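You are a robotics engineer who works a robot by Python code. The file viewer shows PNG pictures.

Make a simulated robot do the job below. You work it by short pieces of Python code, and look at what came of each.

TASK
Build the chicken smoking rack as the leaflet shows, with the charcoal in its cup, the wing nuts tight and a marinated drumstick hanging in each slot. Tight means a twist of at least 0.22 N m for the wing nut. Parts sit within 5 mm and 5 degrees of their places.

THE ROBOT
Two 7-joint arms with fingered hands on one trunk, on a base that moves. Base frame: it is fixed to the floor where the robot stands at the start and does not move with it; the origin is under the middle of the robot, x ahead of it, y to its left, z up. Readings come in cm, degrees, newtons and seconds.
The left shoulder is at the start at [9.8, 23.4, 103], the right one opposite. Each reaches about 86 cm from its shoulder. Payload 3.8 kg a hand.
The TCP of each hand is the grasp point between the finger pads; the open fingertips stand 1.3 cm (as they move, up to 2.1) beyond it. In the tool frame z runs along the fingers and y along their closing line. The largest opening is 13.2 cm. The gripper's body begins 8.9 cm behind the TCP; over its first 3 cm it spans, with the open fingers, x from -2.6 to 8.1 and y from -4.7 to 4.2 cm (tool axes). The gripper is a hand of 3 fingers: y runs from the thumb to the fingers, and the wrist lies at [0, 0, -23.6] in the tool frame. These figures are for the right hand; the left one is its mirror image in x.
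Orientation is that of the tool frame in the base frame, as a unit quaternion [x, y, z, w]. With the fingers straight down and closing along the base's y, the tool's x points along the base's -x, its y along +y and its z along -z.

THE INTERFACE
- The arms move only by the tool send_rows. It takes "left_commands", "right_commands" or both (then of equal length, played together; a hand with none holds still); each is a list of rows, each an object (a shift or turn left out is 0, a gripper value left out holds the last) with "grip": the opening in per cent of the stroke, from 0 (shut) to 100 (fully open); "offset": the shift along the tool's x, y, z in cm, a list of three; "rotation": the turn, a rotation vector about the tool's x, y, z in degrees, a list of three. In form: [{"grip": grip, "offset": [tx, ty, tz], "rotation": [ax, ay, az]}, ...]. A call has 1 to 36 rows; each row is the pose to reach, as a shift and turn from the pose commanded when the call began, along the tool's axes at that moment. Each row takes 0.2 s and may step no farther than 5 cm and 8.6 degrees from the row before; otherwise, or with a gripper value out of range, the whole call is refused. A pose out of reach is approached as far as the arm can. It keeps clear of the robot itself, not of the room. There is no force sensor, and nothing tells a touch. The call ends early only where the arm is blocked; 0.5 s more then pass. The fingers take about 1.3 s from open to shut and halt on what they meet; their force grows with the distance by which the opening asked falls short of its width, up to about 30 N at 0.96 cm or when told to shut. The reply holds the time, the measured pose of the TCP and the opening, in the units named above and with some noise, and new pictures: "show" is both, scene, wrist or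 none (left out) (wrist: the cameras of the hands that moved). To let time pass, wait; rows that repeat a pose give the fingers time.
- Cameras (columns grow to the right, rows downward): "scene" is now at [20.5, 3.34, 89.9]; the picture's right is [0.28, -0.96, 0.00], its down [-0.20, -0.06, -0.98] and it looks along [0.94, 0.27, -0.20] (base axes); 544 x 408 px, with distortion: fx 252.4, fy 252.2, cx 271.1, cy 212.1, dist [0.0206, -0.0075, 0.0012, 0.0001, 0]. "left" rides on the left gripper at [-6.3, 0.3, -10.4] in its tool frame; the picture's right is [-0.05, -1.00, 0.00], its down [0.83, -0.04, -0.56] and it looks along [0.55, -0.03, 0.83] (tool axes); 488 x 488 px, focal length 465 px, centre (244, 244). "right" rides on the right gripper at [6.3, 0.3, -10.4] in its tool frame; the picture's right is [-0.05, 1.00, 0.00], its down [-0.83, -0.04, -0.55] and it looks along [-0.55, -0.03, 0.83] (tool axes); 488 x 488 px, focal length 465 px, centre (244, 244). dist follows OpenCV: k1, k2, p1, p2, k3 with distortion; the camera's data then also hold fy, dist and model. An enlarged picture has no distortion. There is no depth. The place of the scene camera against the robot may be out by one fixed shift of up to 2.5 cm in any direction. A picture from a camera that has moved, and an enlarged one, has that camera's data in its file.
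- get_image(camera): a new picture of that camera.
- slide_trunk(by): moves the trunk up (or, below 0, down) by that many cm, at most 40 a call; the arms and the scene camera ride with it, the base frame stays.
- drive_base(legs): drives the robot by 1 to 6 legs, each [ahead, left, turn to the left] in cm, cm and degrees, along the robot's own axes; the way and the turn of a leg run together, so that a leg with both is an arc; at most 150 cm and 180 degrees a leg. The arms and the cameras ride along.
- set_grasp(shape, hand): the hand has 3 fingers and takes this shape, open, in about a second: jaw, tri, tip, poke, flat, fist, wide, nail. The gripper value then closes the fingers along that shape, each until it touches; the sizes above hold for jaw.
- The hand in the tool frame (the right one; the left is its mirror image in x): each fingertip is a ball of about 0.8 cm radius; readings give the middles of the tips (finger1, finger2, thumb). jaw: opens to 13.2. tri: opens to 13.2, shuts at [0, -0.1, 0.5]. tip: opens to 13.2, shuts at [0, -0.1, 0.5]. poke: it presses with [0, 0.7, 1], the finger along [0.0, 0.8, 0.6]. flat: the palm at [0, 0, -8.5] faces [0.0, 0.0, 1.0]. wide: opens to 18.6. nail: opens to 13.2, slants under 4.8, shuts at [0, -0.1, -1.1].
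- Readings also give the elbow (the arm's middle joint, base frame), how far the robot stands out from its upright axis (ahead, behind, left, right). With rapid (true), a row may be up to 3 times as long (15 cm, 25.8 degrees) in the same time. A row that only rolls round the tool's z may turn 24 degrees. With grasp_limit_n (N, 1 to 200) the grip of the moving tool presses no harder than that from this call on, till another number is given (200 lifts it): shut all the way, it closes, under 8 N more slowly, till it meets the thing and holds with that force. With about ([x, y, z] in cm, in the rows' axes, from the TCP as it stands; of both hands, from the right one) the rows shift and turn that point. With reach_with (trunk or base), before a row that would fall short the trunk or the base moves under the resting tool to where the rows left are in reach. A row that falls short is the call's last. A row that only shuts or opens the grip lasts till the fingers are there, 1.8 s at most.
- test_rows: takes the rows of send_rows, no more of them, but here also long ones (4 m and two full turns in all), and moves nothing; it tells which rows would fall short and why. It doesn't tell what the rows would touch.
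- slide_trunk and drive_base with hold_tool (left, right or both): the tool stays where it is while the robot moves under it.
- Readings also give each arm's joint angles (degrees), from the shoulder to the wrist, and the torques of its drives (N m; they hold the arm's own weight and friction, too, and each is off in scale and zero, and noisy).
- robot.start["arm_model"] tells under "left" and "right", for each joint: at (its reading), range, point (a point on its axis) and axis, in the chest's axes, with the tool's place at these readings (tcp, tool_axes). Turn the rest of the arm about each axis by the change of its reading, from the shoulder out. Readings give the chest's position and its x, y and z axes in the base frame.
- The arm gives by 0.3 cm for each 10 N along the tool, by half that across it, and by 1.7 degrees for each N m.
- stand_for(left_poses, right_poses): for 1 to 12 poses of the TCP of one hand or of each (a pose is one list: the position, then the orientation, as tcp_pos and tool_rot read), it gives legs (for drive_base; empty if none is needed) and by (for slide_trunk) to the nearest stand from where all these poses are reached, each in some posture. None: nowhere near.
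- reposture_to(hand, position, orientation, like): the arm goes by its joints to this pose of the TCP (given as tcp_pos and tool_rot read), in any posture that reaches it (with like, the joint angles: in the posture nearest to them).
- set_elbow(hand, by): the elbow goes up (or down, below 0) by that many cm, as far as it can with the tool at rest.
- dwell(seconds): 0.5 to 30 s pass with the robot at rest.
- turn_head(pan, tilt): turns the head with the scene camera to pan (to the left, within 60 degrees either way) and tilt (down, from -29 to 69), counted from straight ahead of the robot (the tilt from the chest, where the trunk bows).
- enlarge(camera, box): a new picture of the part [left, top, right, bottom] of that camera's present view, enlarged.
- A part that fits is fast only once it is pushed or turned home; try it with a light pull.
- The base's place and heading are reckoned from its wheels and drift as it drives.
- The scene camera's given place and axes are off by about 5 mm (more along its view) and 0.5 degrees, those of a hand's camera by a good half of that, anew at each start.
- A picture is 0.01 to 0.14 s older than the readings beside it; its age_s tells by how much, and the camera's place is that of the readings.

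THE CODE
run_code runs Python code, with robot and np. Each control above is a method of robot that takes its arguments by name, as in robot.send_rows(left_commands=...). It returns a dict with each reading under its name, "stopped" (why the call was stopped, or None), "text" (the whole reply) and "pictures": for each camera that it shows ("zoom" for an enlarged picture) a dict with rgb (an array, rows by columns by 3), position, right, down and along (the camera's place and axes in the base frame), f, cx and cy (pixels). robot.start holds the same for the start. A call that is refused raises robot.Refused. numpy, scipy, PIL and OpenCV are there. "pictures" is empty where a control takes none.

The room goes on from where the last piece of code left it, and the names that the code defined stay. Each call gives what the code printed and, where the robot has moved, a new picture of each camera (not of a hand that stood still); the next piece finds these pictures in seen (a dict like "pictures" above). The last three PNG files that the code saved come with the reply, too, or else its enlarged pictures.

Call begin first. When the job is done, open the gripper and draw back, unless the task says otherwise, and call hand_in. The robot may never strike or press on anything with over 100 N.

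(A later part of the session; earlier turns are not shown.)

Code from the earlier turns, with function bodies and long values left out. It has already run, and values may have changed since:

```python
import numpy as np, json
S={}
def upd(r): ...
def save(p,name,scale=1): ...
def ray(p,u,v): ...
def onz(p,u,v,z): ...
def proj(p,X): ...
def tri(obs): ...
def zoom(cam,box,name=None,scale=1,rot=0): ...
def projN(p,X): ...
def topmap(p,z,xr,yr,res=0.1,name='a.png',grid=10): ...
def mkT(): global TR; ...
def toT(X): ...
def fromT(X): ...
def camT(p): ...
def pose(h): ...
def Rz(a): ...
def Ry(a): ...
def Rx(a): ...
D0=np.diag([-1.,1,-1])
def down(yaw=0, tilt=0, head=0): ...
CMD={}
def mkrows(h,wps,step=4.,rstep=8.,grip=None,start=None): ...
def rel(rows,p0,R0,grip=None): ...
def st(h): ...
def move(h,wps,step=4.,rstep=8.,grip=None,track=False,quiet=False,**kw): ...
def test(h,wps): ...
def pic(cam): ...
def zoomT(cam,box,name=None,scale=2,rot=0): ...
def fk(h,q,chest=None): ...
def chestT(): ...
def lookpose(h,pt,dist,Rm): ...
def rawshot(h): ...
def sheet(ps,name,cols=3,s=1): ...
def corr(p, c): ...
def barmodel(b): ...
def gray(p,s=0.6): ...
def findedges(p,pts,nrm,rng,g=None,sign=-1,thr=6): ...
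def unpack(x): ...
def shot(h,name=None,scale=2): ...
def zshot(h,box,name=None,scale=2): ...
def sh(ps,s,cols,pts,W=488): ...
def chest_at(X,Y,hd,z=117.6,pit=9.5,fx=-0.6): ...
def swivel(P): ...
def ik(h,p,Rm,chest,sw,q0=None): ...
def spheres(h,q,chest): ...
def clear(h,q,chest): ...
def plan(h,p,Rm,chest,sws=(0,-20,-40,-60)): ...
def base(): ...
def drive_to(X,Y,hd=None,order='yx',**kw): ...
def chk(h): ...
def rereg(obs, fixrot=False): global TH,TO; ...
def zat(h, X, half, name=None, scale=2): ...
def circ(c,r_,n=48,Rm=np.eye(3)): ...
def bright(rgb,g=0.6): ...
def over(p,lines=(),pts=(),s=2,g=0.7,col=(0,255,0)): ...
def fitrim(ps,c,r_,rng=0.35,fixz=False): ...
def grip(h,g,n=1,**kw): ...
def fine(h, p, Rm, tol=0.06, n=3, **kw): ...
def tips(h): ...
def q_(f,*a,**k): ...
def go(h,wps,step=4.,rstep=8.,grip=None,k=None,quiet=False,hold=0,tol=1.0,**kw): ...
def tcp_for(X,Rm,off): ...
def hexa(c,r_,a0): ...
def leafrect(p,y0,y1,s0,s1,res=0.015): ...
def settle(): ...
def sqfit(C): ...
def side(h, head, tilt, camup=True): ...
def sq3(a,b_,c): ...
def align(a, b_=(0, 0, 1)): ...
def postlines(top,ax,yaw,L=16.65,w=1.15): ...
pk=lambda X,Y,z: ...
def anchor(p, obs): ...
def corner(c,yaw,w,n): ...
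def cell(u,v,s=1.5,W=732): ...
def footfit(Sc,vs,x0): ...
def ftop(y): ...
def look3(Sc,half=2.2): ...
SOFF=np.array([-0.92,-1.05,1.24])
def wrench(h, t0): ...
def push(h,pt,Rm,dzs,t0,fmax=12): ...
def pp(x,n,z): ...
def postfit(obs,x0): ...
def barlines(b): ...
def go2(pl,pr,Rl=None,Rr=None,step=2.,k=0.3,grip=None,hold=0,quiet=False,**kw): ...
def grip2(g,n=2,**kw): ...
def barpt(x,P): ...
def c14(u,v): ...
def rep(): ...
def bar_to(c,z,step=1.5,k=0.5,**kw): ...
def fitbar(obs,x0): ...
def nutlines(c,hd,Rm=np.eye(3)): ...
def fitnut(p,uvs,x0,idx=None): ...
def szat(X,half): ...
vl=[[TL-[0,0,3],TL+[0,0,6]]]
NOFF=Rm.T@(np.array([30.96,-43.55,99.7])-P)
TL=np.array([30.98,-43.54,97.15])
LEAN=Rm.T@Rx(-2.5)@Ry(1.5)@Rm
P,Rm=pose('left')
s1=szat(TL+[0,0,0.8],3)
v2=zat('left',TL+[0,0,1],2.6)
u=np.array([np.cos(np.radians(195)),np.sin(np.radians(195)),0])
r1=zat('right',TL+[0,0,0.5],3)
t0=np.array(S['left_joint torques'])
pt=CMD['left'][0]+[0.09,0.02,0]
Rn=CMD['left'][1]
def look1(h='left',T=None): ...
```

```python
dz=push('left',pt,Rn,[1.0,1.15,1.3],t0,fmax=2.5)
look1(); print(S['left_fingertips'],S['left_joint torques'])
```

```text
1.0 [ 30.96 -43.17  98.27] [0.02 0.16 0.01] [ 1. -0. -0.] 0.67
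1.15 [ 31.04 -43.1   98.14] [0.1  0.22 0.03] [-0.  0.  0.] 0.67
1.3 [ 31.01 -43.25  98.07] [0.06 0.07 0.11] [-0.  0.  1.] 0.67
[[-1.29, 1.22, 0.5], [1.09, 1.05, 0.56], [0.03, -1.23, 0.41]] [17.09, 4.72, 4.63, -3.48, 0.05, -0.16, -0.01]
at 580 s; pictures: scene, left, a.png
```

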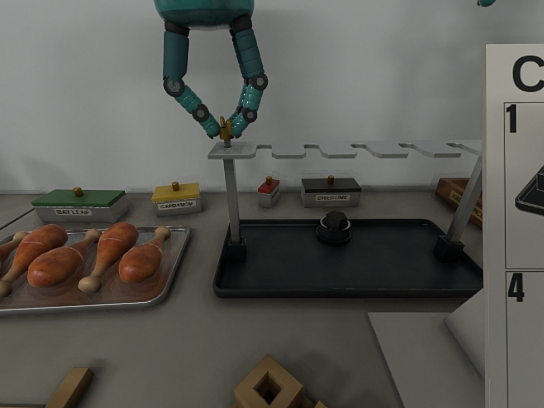

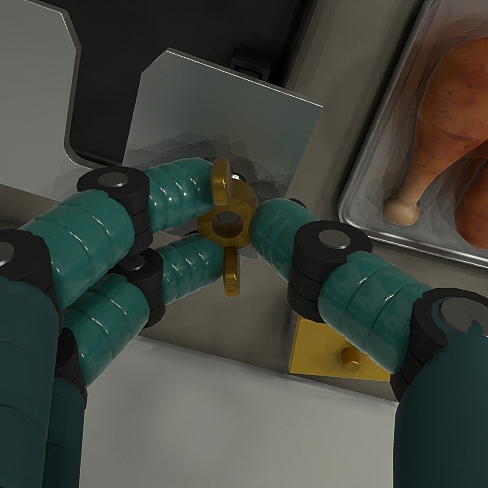

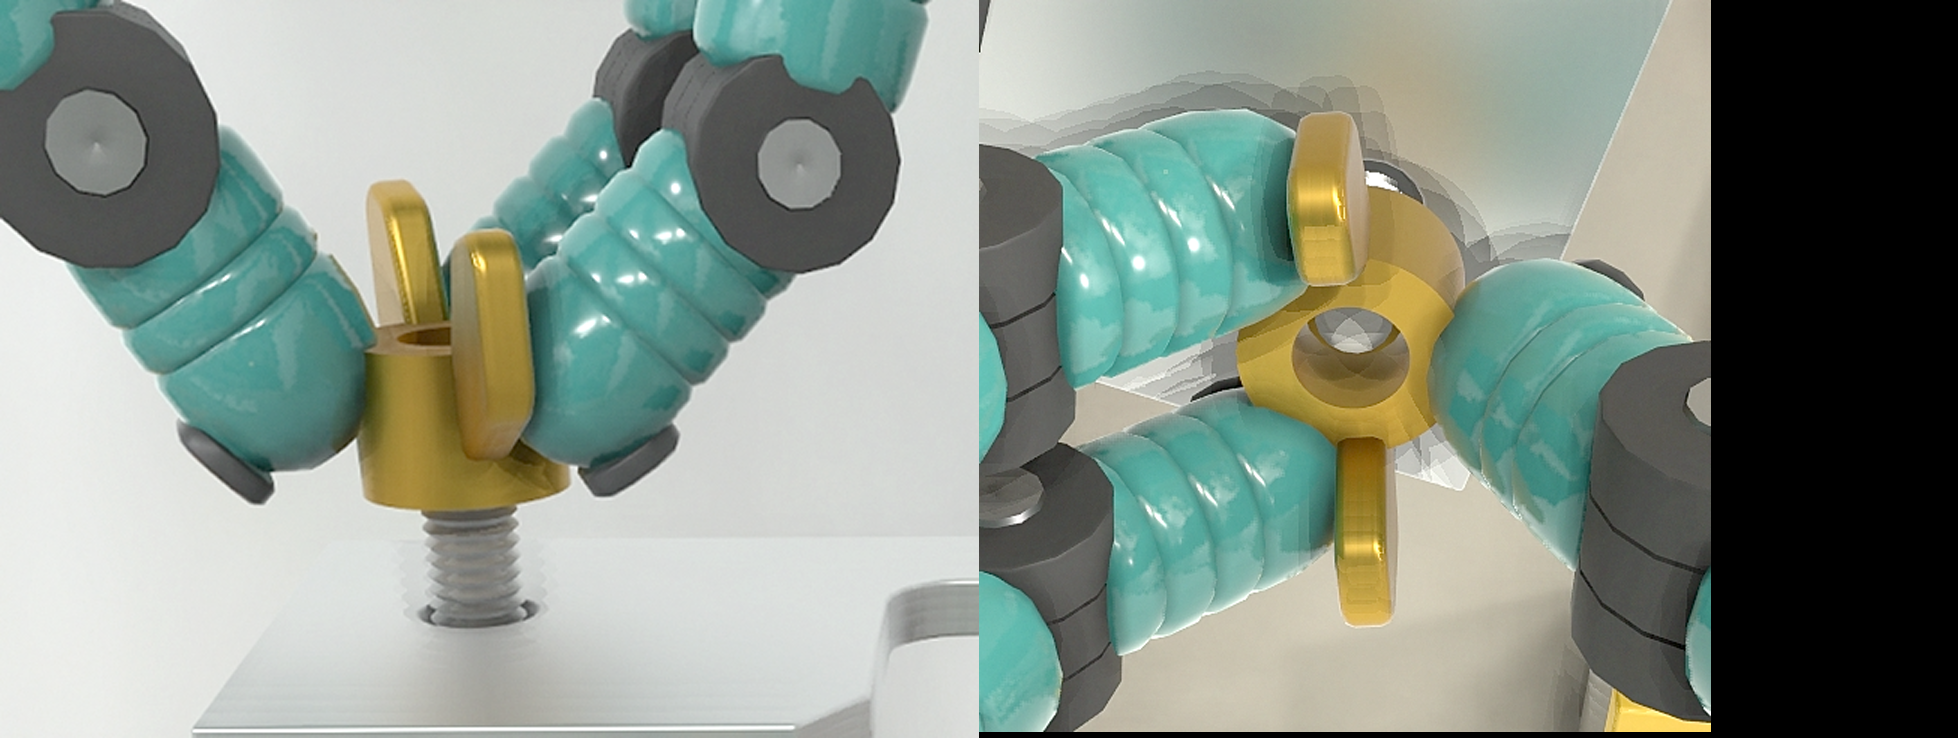

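```python
dz=push('left',pt,Rn,[1.45,1.6,1.75,1.9,2.05],t0,fmax=3)
look1(); print(S['left_fingertips'],S['left_joint torques'])
```

```text
1.45 [ 31.01 -43.28  97.87] [0.06 0.04 0.06] [-1.  0.  1.] 0.67
1.6 [ 30.99 -43.21  97.62] [ 0.05  0.12 -0.04] [-0. -0. -0.] 0.67
1.75 [ 31.06 -43.06  97.45] [ 0.11  0.26 -0.06] [ 0. -1.  0.] 0.72
1.9 [ 31.06 -43.07  97.41] [0.11 0.25 0.05] [-1.  0.  4.] 0.72
[[-1.29, 1.22, 0.5], [1.09, 1.05, 0.56], [0.03, -1.23, 0.41]] [15.59, 4.22, 3.9, -3.23, -0.05, -0.08, -0.02]
at 582 s; pictures: scene, left, a.png
```

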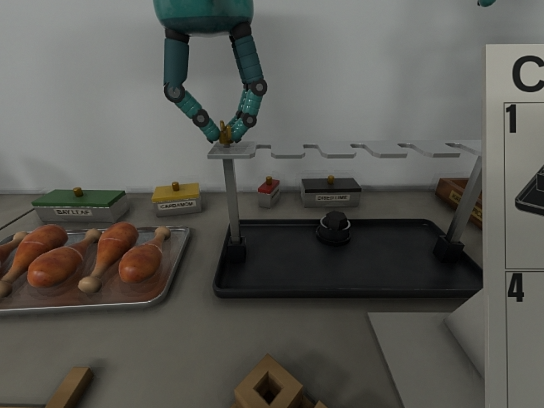

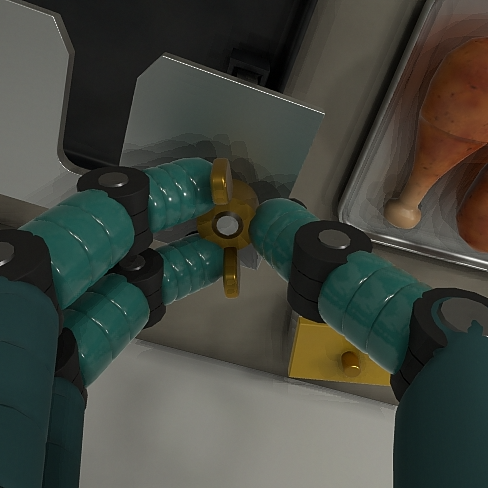

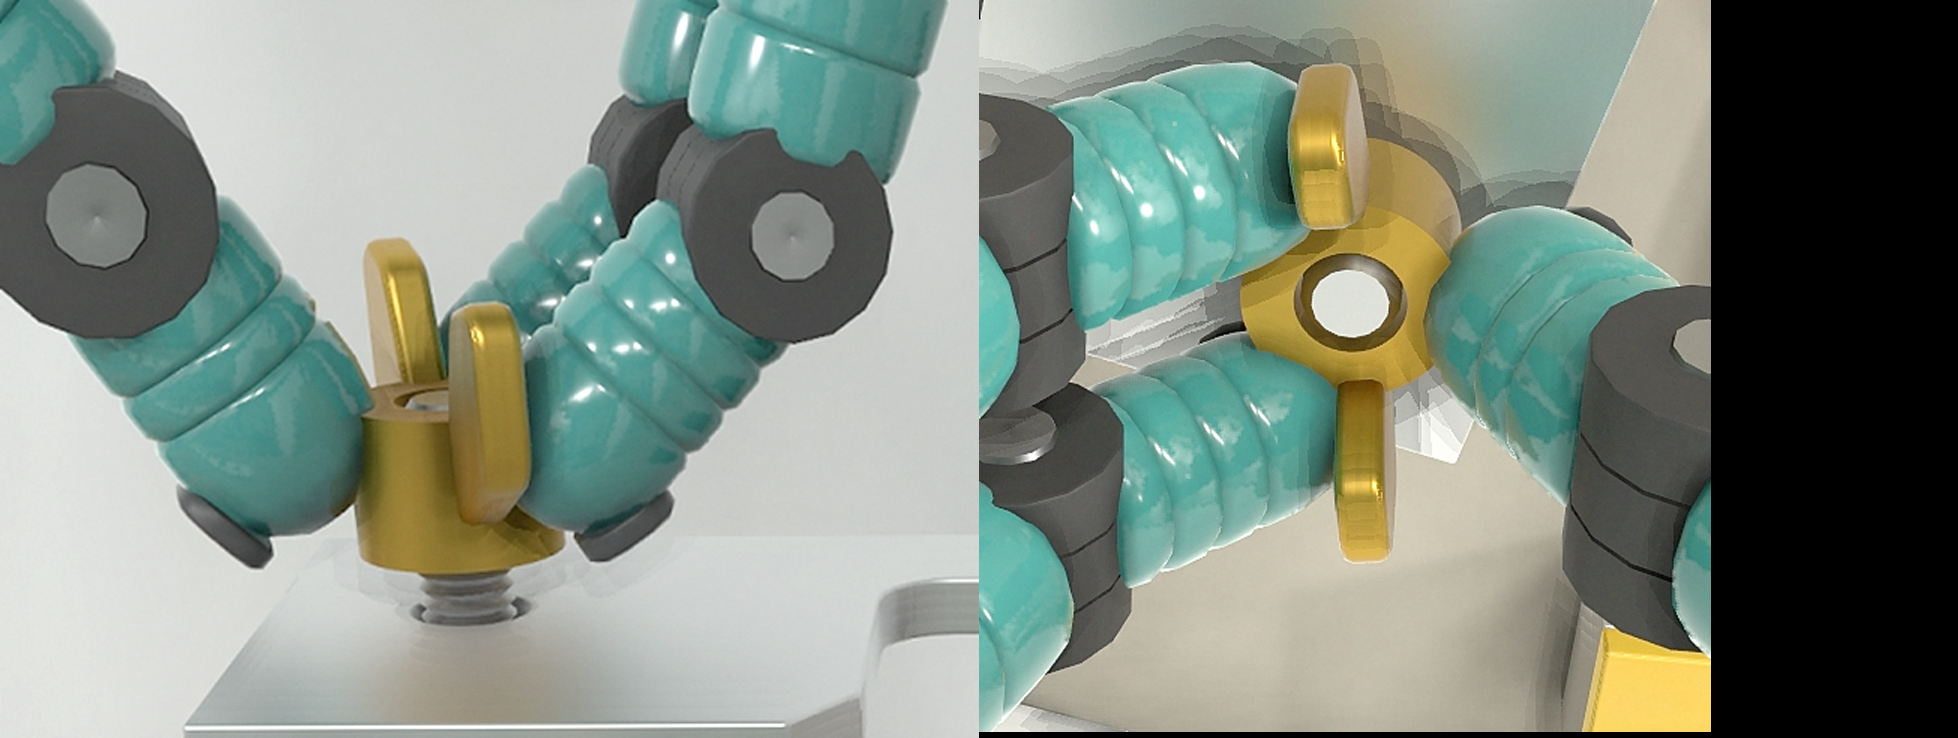

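```python
P,Rm=pose('left'); v2=zat('left',TL+[0,0,1],2.6); tp=onz(v2,*cell(1350-979,303),97.15); print(tp,Rm.T@(tp-P), P+Rm@NOFF)
def turn(h,C,z0,y0,y1,off,pitch=0.125,dy=8.,**kw):
    n=int(np.ceil(abs(y1-y0)/dy)); w=[]
    for y in np.linspace(y0,y1,n+1)[1:]:
        Q=down(y); p=np.array([C[0],C[1],0])-Q@np.array([off[0],off[1],0]); p[2]=z0+pitch*(y-y0)/360; w.append((p,Q))
    ok=go(h,w,rstep=8.4,k=kw.pop('k',0),quiet=True,**kw); p,Q=pose(h)
    print('yaw',round(yawof(h),1),'of',y1,p,'e',p-w[-1][0],'t7',S[h+'_joint torques'][6],'q7',S[h+'_joint angles'][6],'w',S[h+'_grip_width']); return w[-1][0][2]
def yawof(h):
    Q=pose(h)[1]@D0.T; return np.degrees(np.arctan2(Q[1,0],Q[0,0]))
```

```text
[ 31.04 -43.56  97.15] [-0.13  0.46  0.28] [ 31.19 -43.3   95.89]
at 582 s; pictures: 951_zoom.png
```

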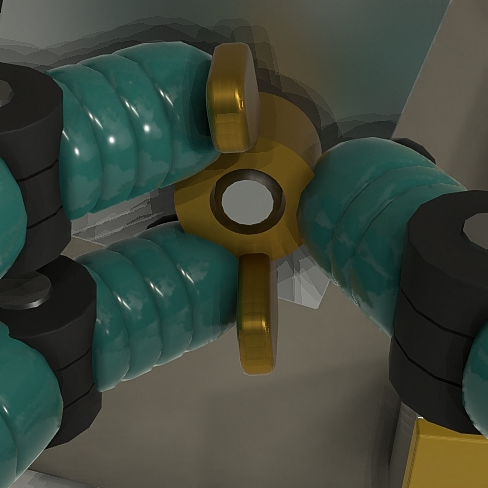

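```python
OFF=np.array([-0.05,0.33]); c0,Q0=CMD['left']; C=(c0+Q0@np.array([*OFF,0.8]))[:2]; zz=c0[2]; print(C,zz)
zz=turn('left',C,zz,195,105,OFF); print(wrench('left',t0).round(1))
look1()
```

```text
[ 30.96 -43.69] 97.35843516856448
yaw 105.1 of 105 [ 31.38 -43.47  97.4 ] e [0.09 0.18 0.07] t7 -0.12 q7 67.6 w 0.75
[ 1.9 -1.6  0.6]
at 584 s; pictures: scene, left, a.png
```

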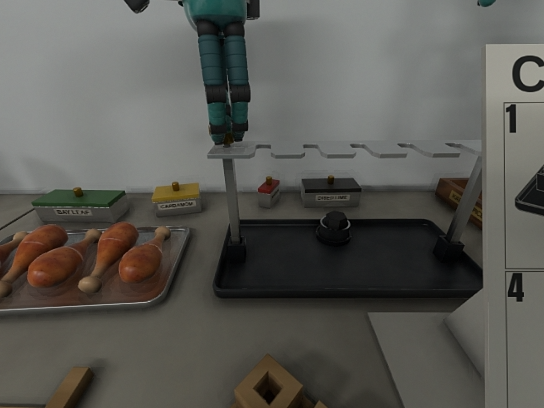

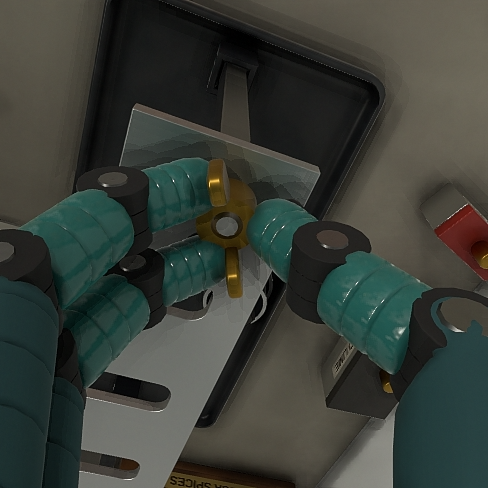

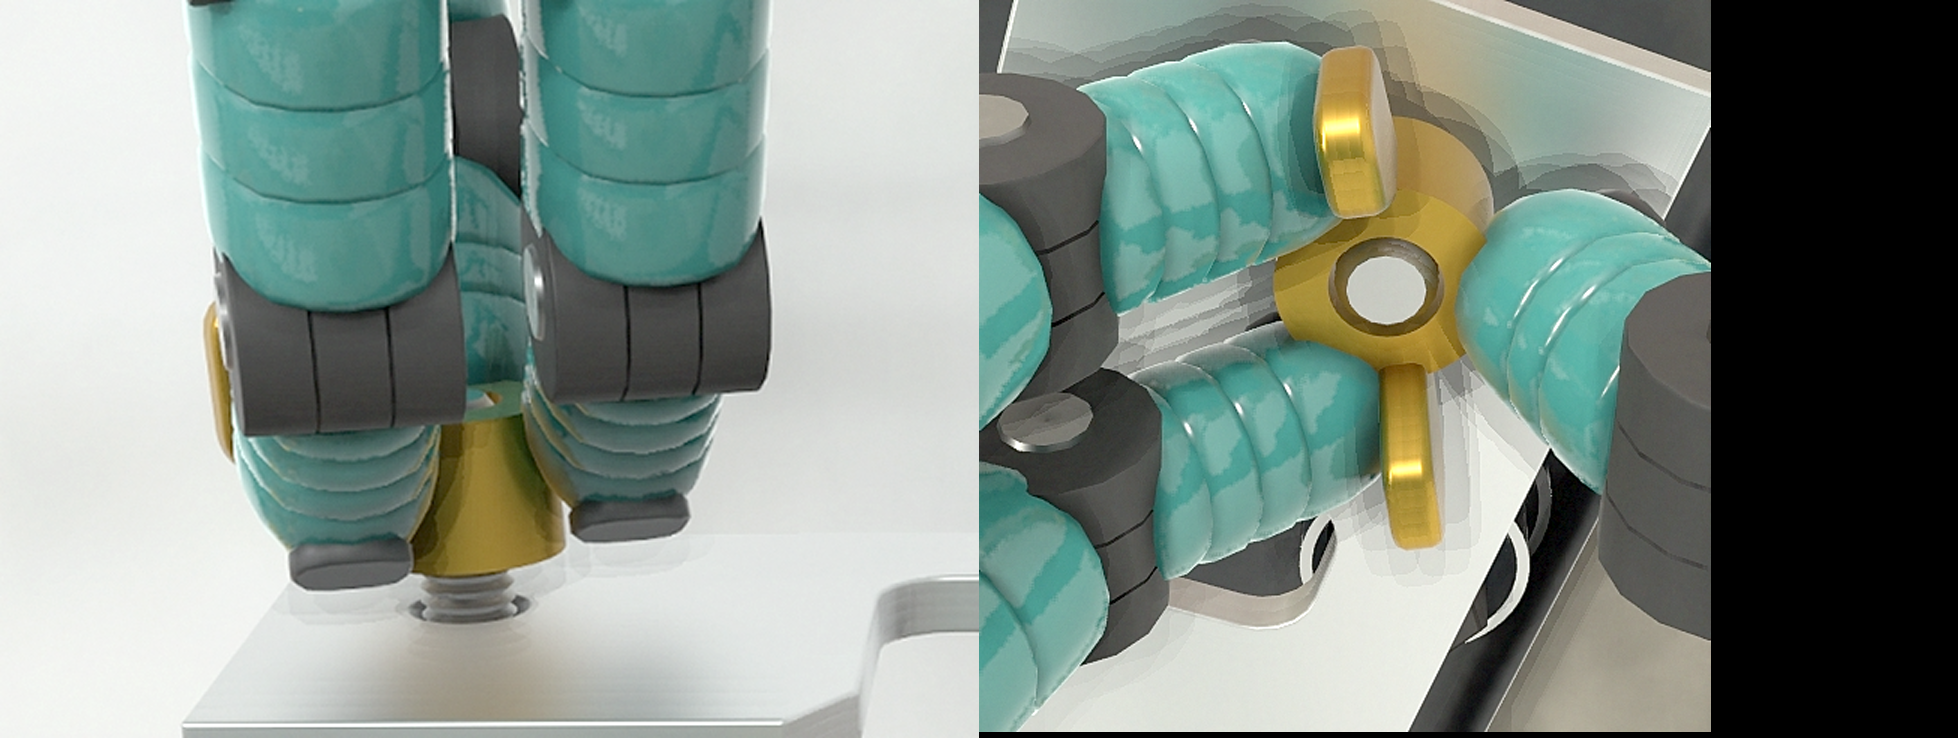

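```python
zz=turn('left',C,zz,105,60,OFF); print(wrench('left',t0).round(1))
zz=turn('left',C,zz,60,15,OFF); print(wrench('left',t0).round(1))
sa=szat(TL+[0,0,0.3],3)
zz=turn('left',C,zz,15,-45,OFF); print(wrench('left',t0).round(1))
zz=turn('left',C,zz,-45,-110,OFF); print(wrench('left',t0).round(1))
sb=szat(TL+[0,0,0.3],3)
sheet([over(sa,s=1.8),over(sb,s=1.8)],'a.png',2)
```

```text
yaw 60.1 of 60 [ 31.26 -43.79  97.32] e [0.04 0.11 0.01] t7 -0.11 q7 24.1 w 0.7
[ 1.8 -0.2  3.4]
yaw 15.0 of 15 [ 31.02 -43.8   97.42] e [0.02 0.22 0.12] t7 -0.11 q7 -19.4 w 0.75
[ 2.8 -1.1  0.9]
yaw -45.0 of -45 [ 30.79 -43.73  97.23] e [ 0.1   0.16 -0.05] t7 -0.1 q7 -78.1 w 0.75
[2.2 1.1 2.7]
yaw -110.1 of -110 [ 30.68 -43.34  97.26] e [0.01 0.2  0.01] t7 -0.03 q7 -142.8 w 0.66
[ 4.8 -0.8  0. ]
at 591 s; pictures: scene, left, a.png
```

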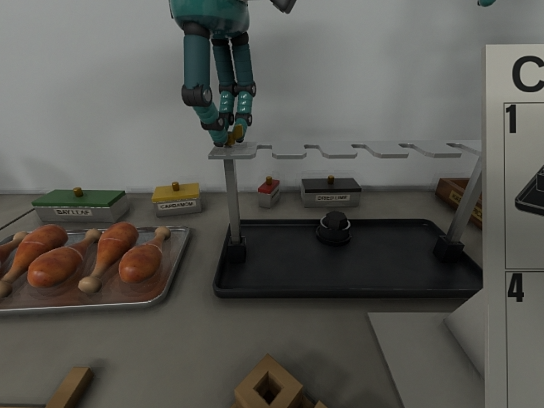

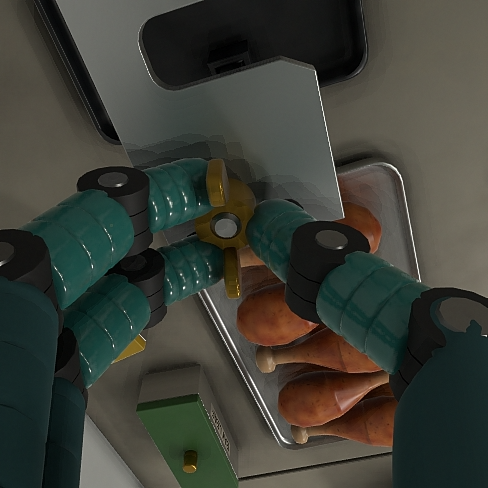

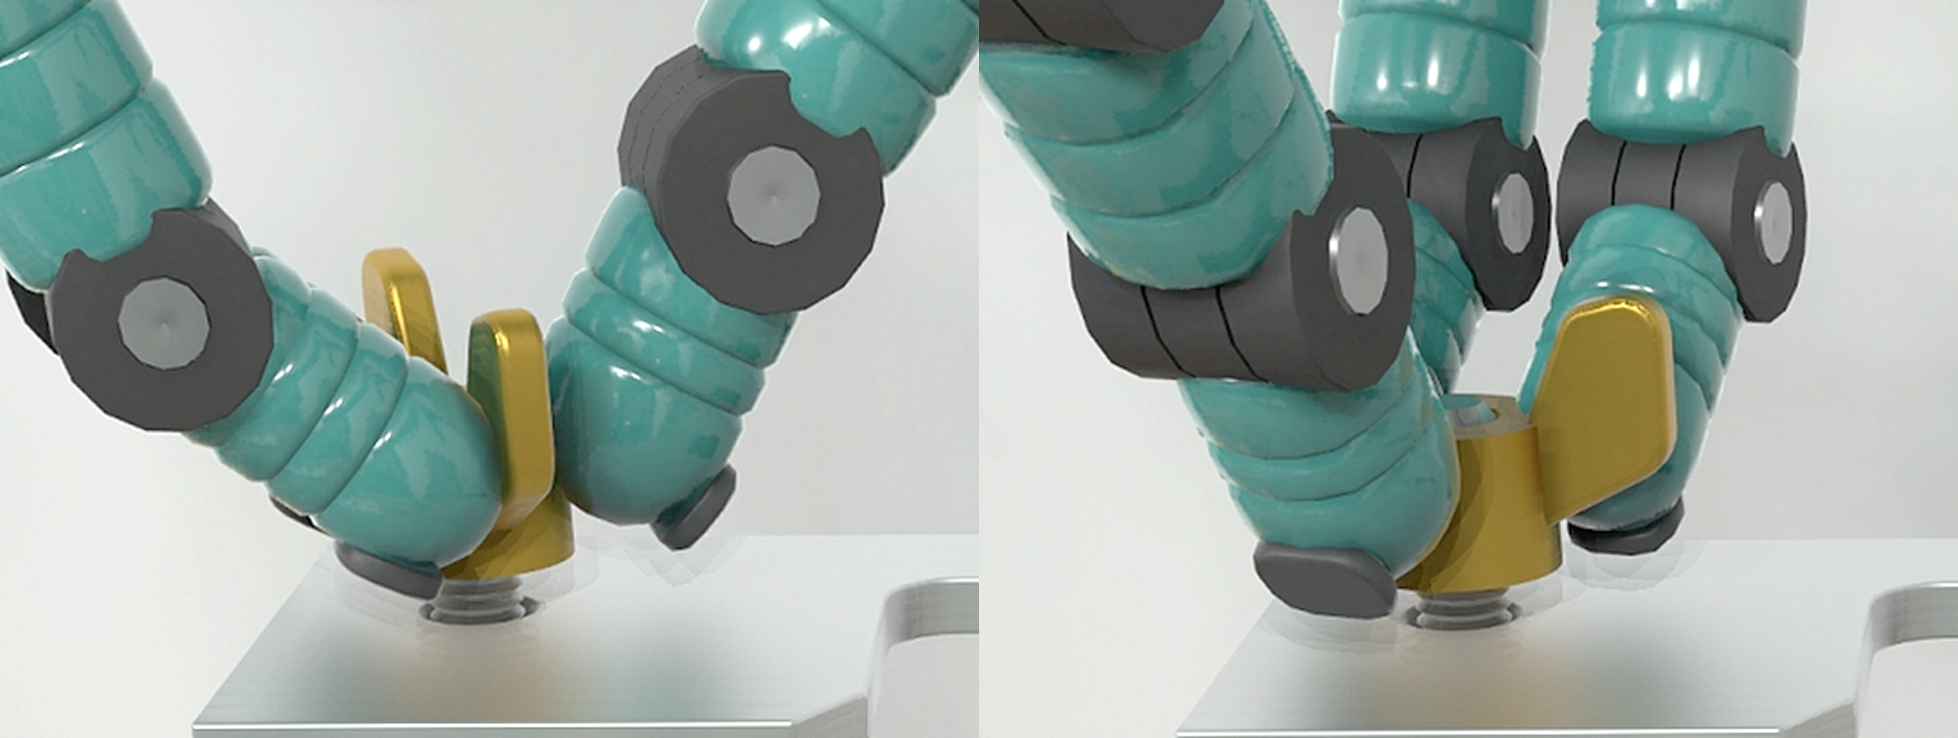

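```python
def regrip(h,C,z,y0,y1,off,up=2.8,g=26):
    grip(h,g,3)
    c0,Q0=CMD[h]; go(h,[(c0+[0,0,up],Q0)],step=1.0,k=0.2,quiet=True)
    w=[]
    for y in np.linspace(y0,y1,int(np.ceil(abs(y1-y0)/60))+1)[1:]:
        Q=down(y); p=np.array([C[0],C[1],0])-Q@np.array([off[0],off[1],0]); p[2]=z+up; w.append((p,Q))
    go(h,w,rstep=8.4,k=0.3,quiet=True)
    return w[-1]
C=np.array([31.02,-43.53])
p_,Q_=regrip('left',C,97.25,-110,76,OFF)
v=zat('left',TL,3); sa=szat(TL+[0,0,0.3],3)
sheet([over(sa,s=1.8),over(v,nutlines(np.array([*C,95.8]),76),s=1.5)],'a.png',2)
```

```text
at 600 s; pictures: scene, left, a.png
```

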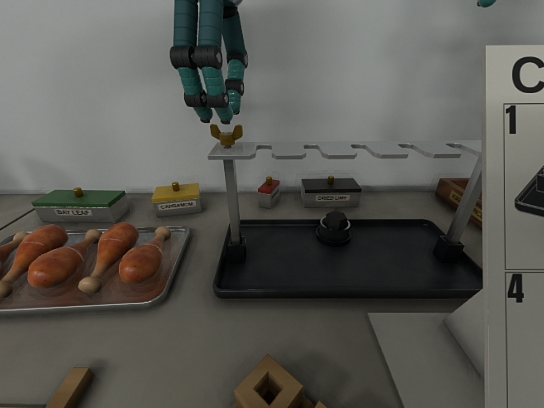

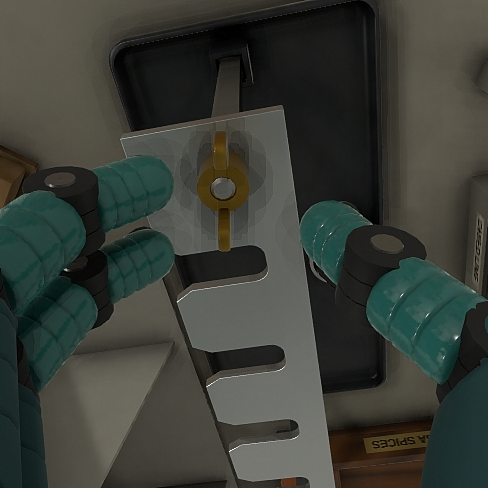

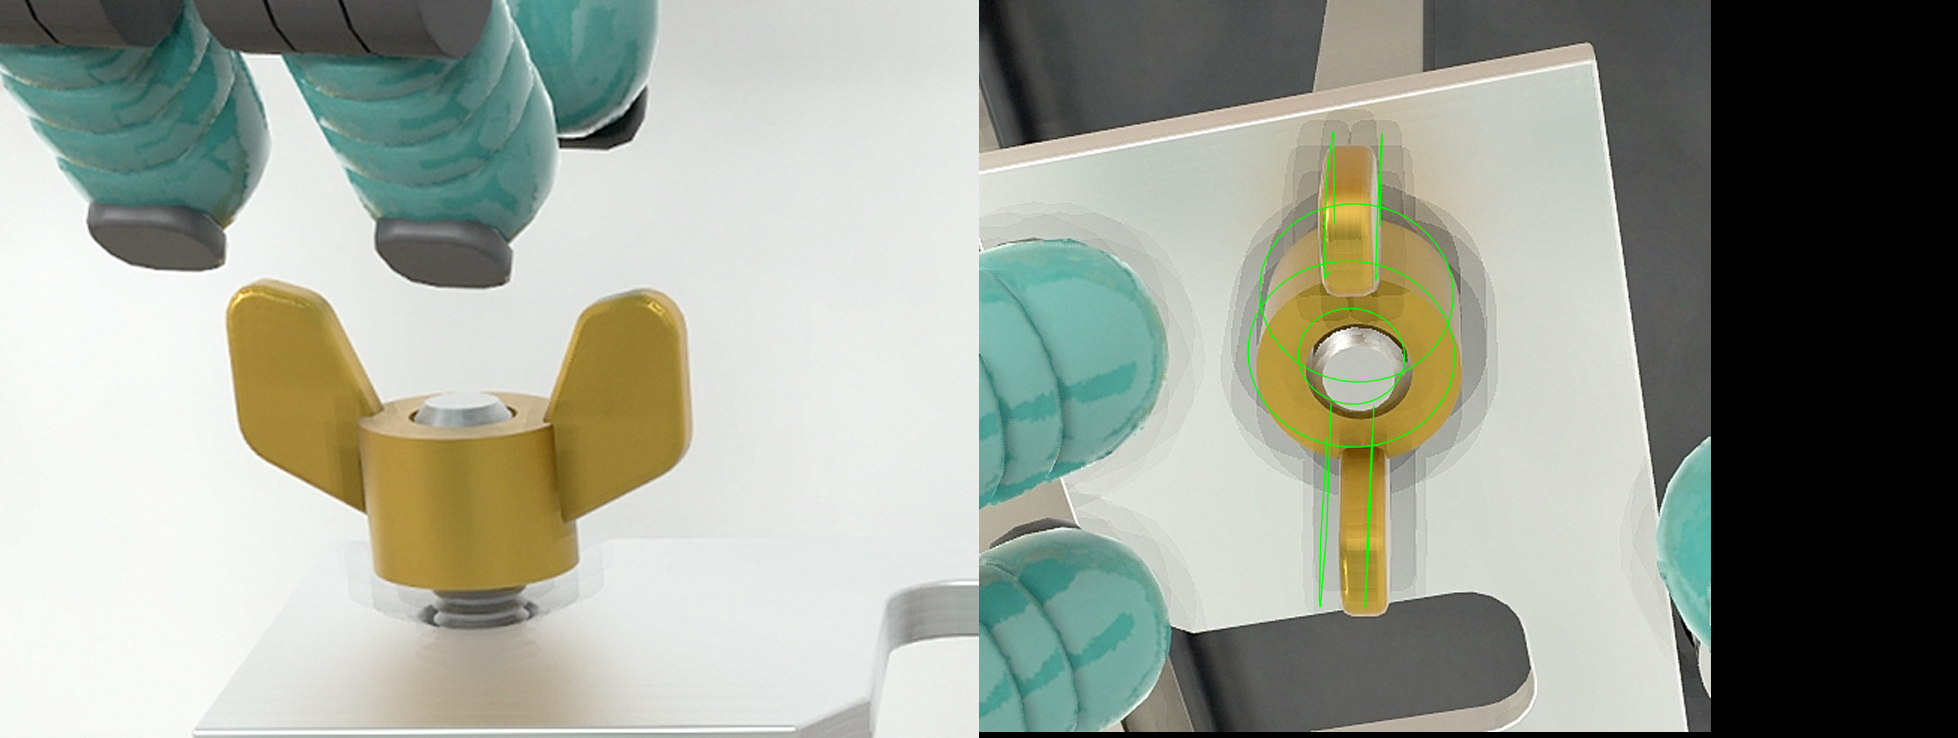

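```python
def stroke(h,C,z,y0,y1,off,zmin,F=10,parts=2,tmax=0.3):
    Q=down(y0); p=np.array([C[0],C[1],0])-Q@np.array([off[0],off[1],0]); p[2]=z
    go(h,[(p+[0,0,.8],Q)],step=0.8,k=0.5,quiet=True); go(h,[(p,Q)],step=0.4,k=0.3,quiet=True)
    grip(h,0,3,grasp_limit_n=F); print('gripped',S[h+'_grip_width'],S[h+'_fingertips'],'t7',S[h+'_joint torques'][6])
    ys=np.linspace(y0,y1,parts+1)
    for a,b in zip(ys[:-1],ys[1:]):
        z=turn(h,C,z,a,b,off,pitch=0.125 if z>zmin else 0)
        if abs(S[h+'_joint torques'][6])>tmax: return z,b,True
    return z,b,False
C=np.array([31.03,-43.6]); zz=97.27; ims=[]
for i in range(3):
    zz,yb,hit=stroke('left',C,zz,78,-111,OFF,97.1)
    if hit: break
    regrip('left',C,zz,yb,78,OFF); ims.append(over(szat(TL+[0,0,0.0],2.2),s=1.2))
v=zat('left',TL,3)
sheet(ims+[over(v,nutlines(np.array([*C,95.6]),78),s=1.)],'a.png',2)
```

```text
gripped 0.84 [[-1.18, 1.1, 0.47], [1.23, 0.87, 0.44], [-0.05, -1.36, 0.42]] t7 -0.04
yaw -16.3 of -16.5 [ 30.89 -43.96  97.19] e [ 0.   -0.06 -0.05] t7 -0.11 q7 -50.6 w 0.67
yaw -110.7 of -111.0 [ 30.88 -43.42  97.21] e [0.14 0.01 0.01] t7 -0.12 q7 -143.5 w 0.7
gripped 0.77 [[-1.15, 1.17, 0.61], [1.24, 1.18, 0.47], [0.03, -1.23, 0.42]] t7 -0.05
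yaw -16.9 of -16.5 [ 30.92 -43.9   97.11] e [ 0.03  0.   -0.06] t7 -0.11 q7 -50.9 w 0.82
yaw -111.3 of -111.0 [ 30.64 -43.52  97.04] e [-0.1  -0.09 -0.1 ] t7 -0.08 q7 -144.1 w 0.82
gripped 0.73 [[-1.16, 1.05, 0.5], [1.25, 1.08, 0.57], [-0.02, -1.37, 0.37]] t7 0.02
yaw -16.4 of -16.5 [ 30.93 -43.85  97.1 ] e [ 0.04  0.05 -0.01] t7 -0.09 q7 -51.2 w 0.73
yaw -111.3 of -111.0 [ 30.75 -43.51  96.89] e [ 0.01 -0.07 -0.18] t7 -0.06 q7 -144.6 w 0.78
at 653 s; pictures: scene, a.png
```

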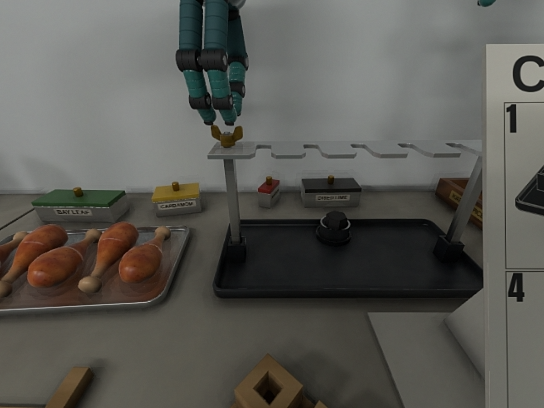

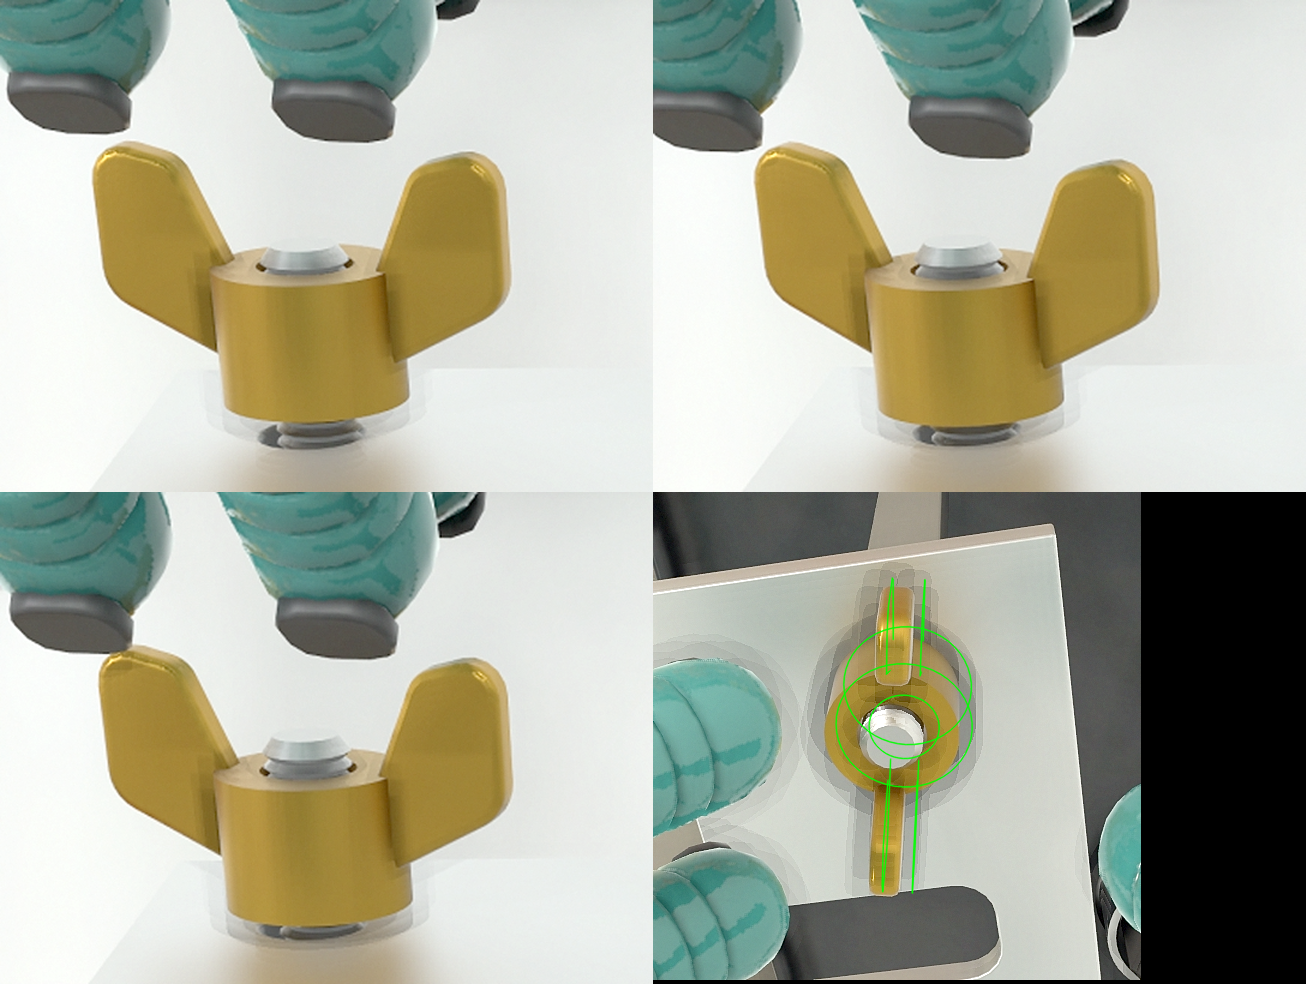

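```python
C=np.array([30.98,-43.62]); zz=97.12; ims=[]
for i in range(4):
    zz,yb,hit=stroke('left',C,zz,78,-111,OFF,97.15,parts=4,tmax=0.19)
    if hit: break
    regrip('left',C,zz,yb,78,OFF); ims.append(over(szat(TL+[0,0,0.0],2.2),s=1.2))
v=zat('left',TL,3)
sheet(ims+[over(szat(TL+[0,0,0.0],2.2),s=1.2),over(v,s=1.)],'a.png',2);print(yb,hit)
```

```text
gripped 0.75 [[-1.15, 1.01, 0.51], [1.24, 1.15, 0.51], [0.01, -1.42, 0.39]] t7 -0.06
yaw 30.6 of 30.75 [ 31.06 -43.92  97.13] e [-0.04  0.01  0.01] t7 -0.04 q7 -5.4 w 0.74
yaw -16.7 of -16.5 [ 30.84 -43.85  96.97] e [ 0.01  0.07 -0.15] t7 -0.05 q7 -50.7 w 0.84
yaw -63.7 of -63.75 [ 30.81 -43.79  97.07] e [ 0.15 -0.07 -0.05] t7 -0.09 q7 -96.8 w 0.82
yaw -111.3 of -111.0 [ 30.64 -43.58  96.93] e [-0.05 -0.12 -0.19] t7 -0.04 q7 -144.1 w 0.82
gripped 0.73 [[-1.18, 1.25, 0.53], [1.19, 1.03, 0.64], [-0.02, -1.35, 0.39]] t7 -0.03
yaw 30.5 of 30.75 [ 31.22 -43.94  97.07] e [ 0.11 -0.02 -0.05] t7 -0.01 q7 -5.7 w 0.75
yaw -16.8 of -16.5 [ 31.02 -43.94  97.25] e [ 0.18 -0.02  0.13] t7 -0.07 q7 -51.5 w 0.72
yaw -64.1 of -63.75 [ 30.79 -43.64  97.12] e [0.13 0.08 0.  ] t7 -0.12 q7 -97.7 w 0.73
yaw -111.2 of -111.0 [ 30.8  -43.48  97.06] e [ 0.11 -0.03 -0.06] t7 -0.09 q7 -144.3 w 0.73
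gripped 0.73 [[-1.22, 1.11, 0.47], [1.21, 1.01, 0.52], [-0.04, -1.29, 0.44]] t7 -0.06
yaw 30.5 of 30.75 [ 31.15 -43.94  97.1 ] e [ 0.05 -0.01 -0.02] t7 -0.11 q7 -5.7 w 0.67
yaw -16.4 of -16.5 [ 30.8  -43.99  97.12] e [-0.04 -0.07  0.  ] t7 -0.1 q7 -51.0 w 0.66
yaw -63.7 of -63.75 [ 30.62 -43.65  97.15] e [-0.04  0.07  0.03] t7 -0.05 q7 -97.3 w 0.66
yaw -111.3 of -111.0 [ 30.74 -43.44  97.12] e [0.05 0.01 0.  ] t7 -0.08 q7 -144.2 w 0.67
gripped 0.85 [[-1.11, 1.41, 0.47], [1.15, 1.26, 0.49], [0.01, -1.13, 0.34]] t7 -0.03
yaw 30.6 of 30.75 [ 31.15 -43.92  97.09] e [ 0.05  0.01 -0.03] t7 -0.04 q7 -5.8 w 0.76
yaw -16.8 of -16.5 [ 30.79 -43.87  97.02] e [-0.05  0.06 -0.1 ] t7 -0.17 q7 -51.9 w 0.63
yaw -63.7 of -63.75 [ 30.61 -43.48  97.08] e [-0.05  0.24 -0.04] t7 -0.21 q7 -97.6 w 0.65
-63.75 True
at 719 s; pictures: scene, left, a.png
```

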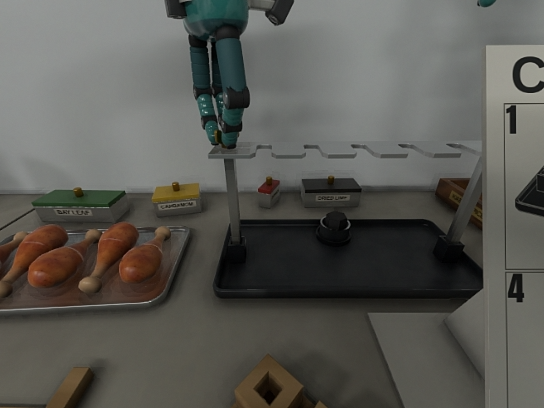

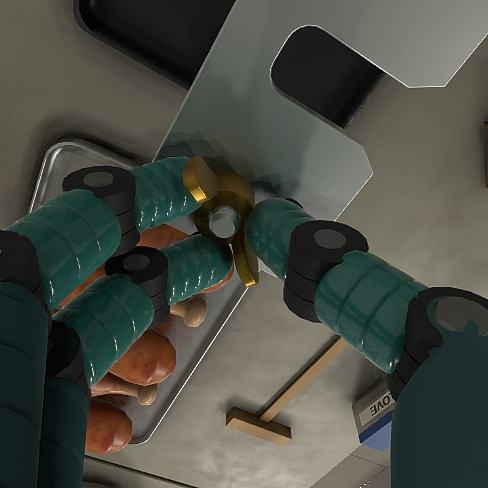

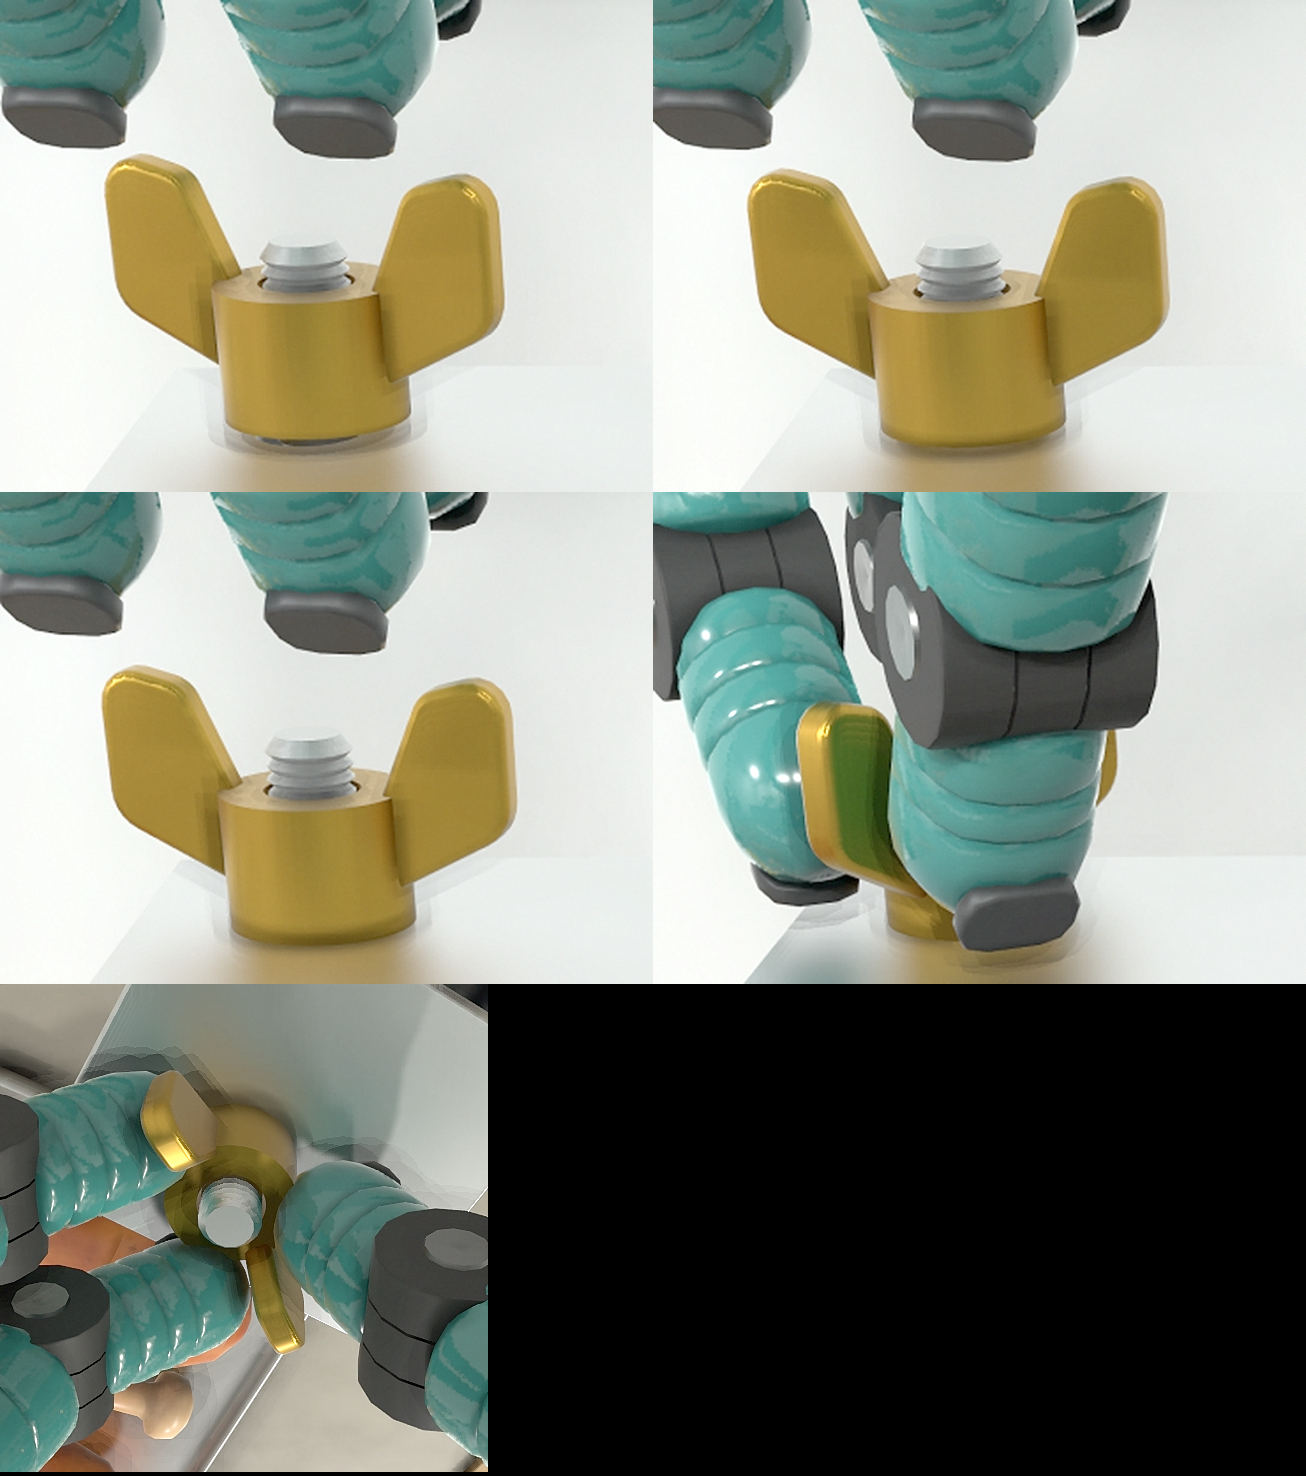

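```python
def t7(h,n=4):
    v=[]
    for i in range(n):
        upd(robot.dwell(seconds=.5)); v.append(S[h+'_joint torques'][6])
    return round(float(np.mean(v)),3),v
ims=[over(zat('left',TL,3),s=1.3)]
print(t7('left'))
for F in (20,200):
    grip('left',0,3,grasp_limit_n=F); print(F,S['left_grip_width'],S['left_fingertips'],t7('left'),wrench('left',t0).round(1))
    ims.append(over(zat('left',TL,3),s=1.3))
sheet(ims,'a.png',3)
```

```text
(-0.242, [-0.26, -0.23, -0.24, -0.24])
20 0.68 [[-1.19, 1.53, 0.48], [1.19, 0.59, 0.4], [0.05, -0.97, 0.37]] (-0.265, [-0.28, -0.26, -0.25, -0.27]) [ 1.5  2.4 -3.1]
200 0.65 [[-1.19, 1.53, 0.48], [1.19, 0.59, 0.4], [0.05, -0.83, 0.29]] (-0.255, [-0.25, -0.26, -0.25, -0.26]) [ 0.3  1.6 -2.6]
at 727 s; pictures: scene, a.png
```

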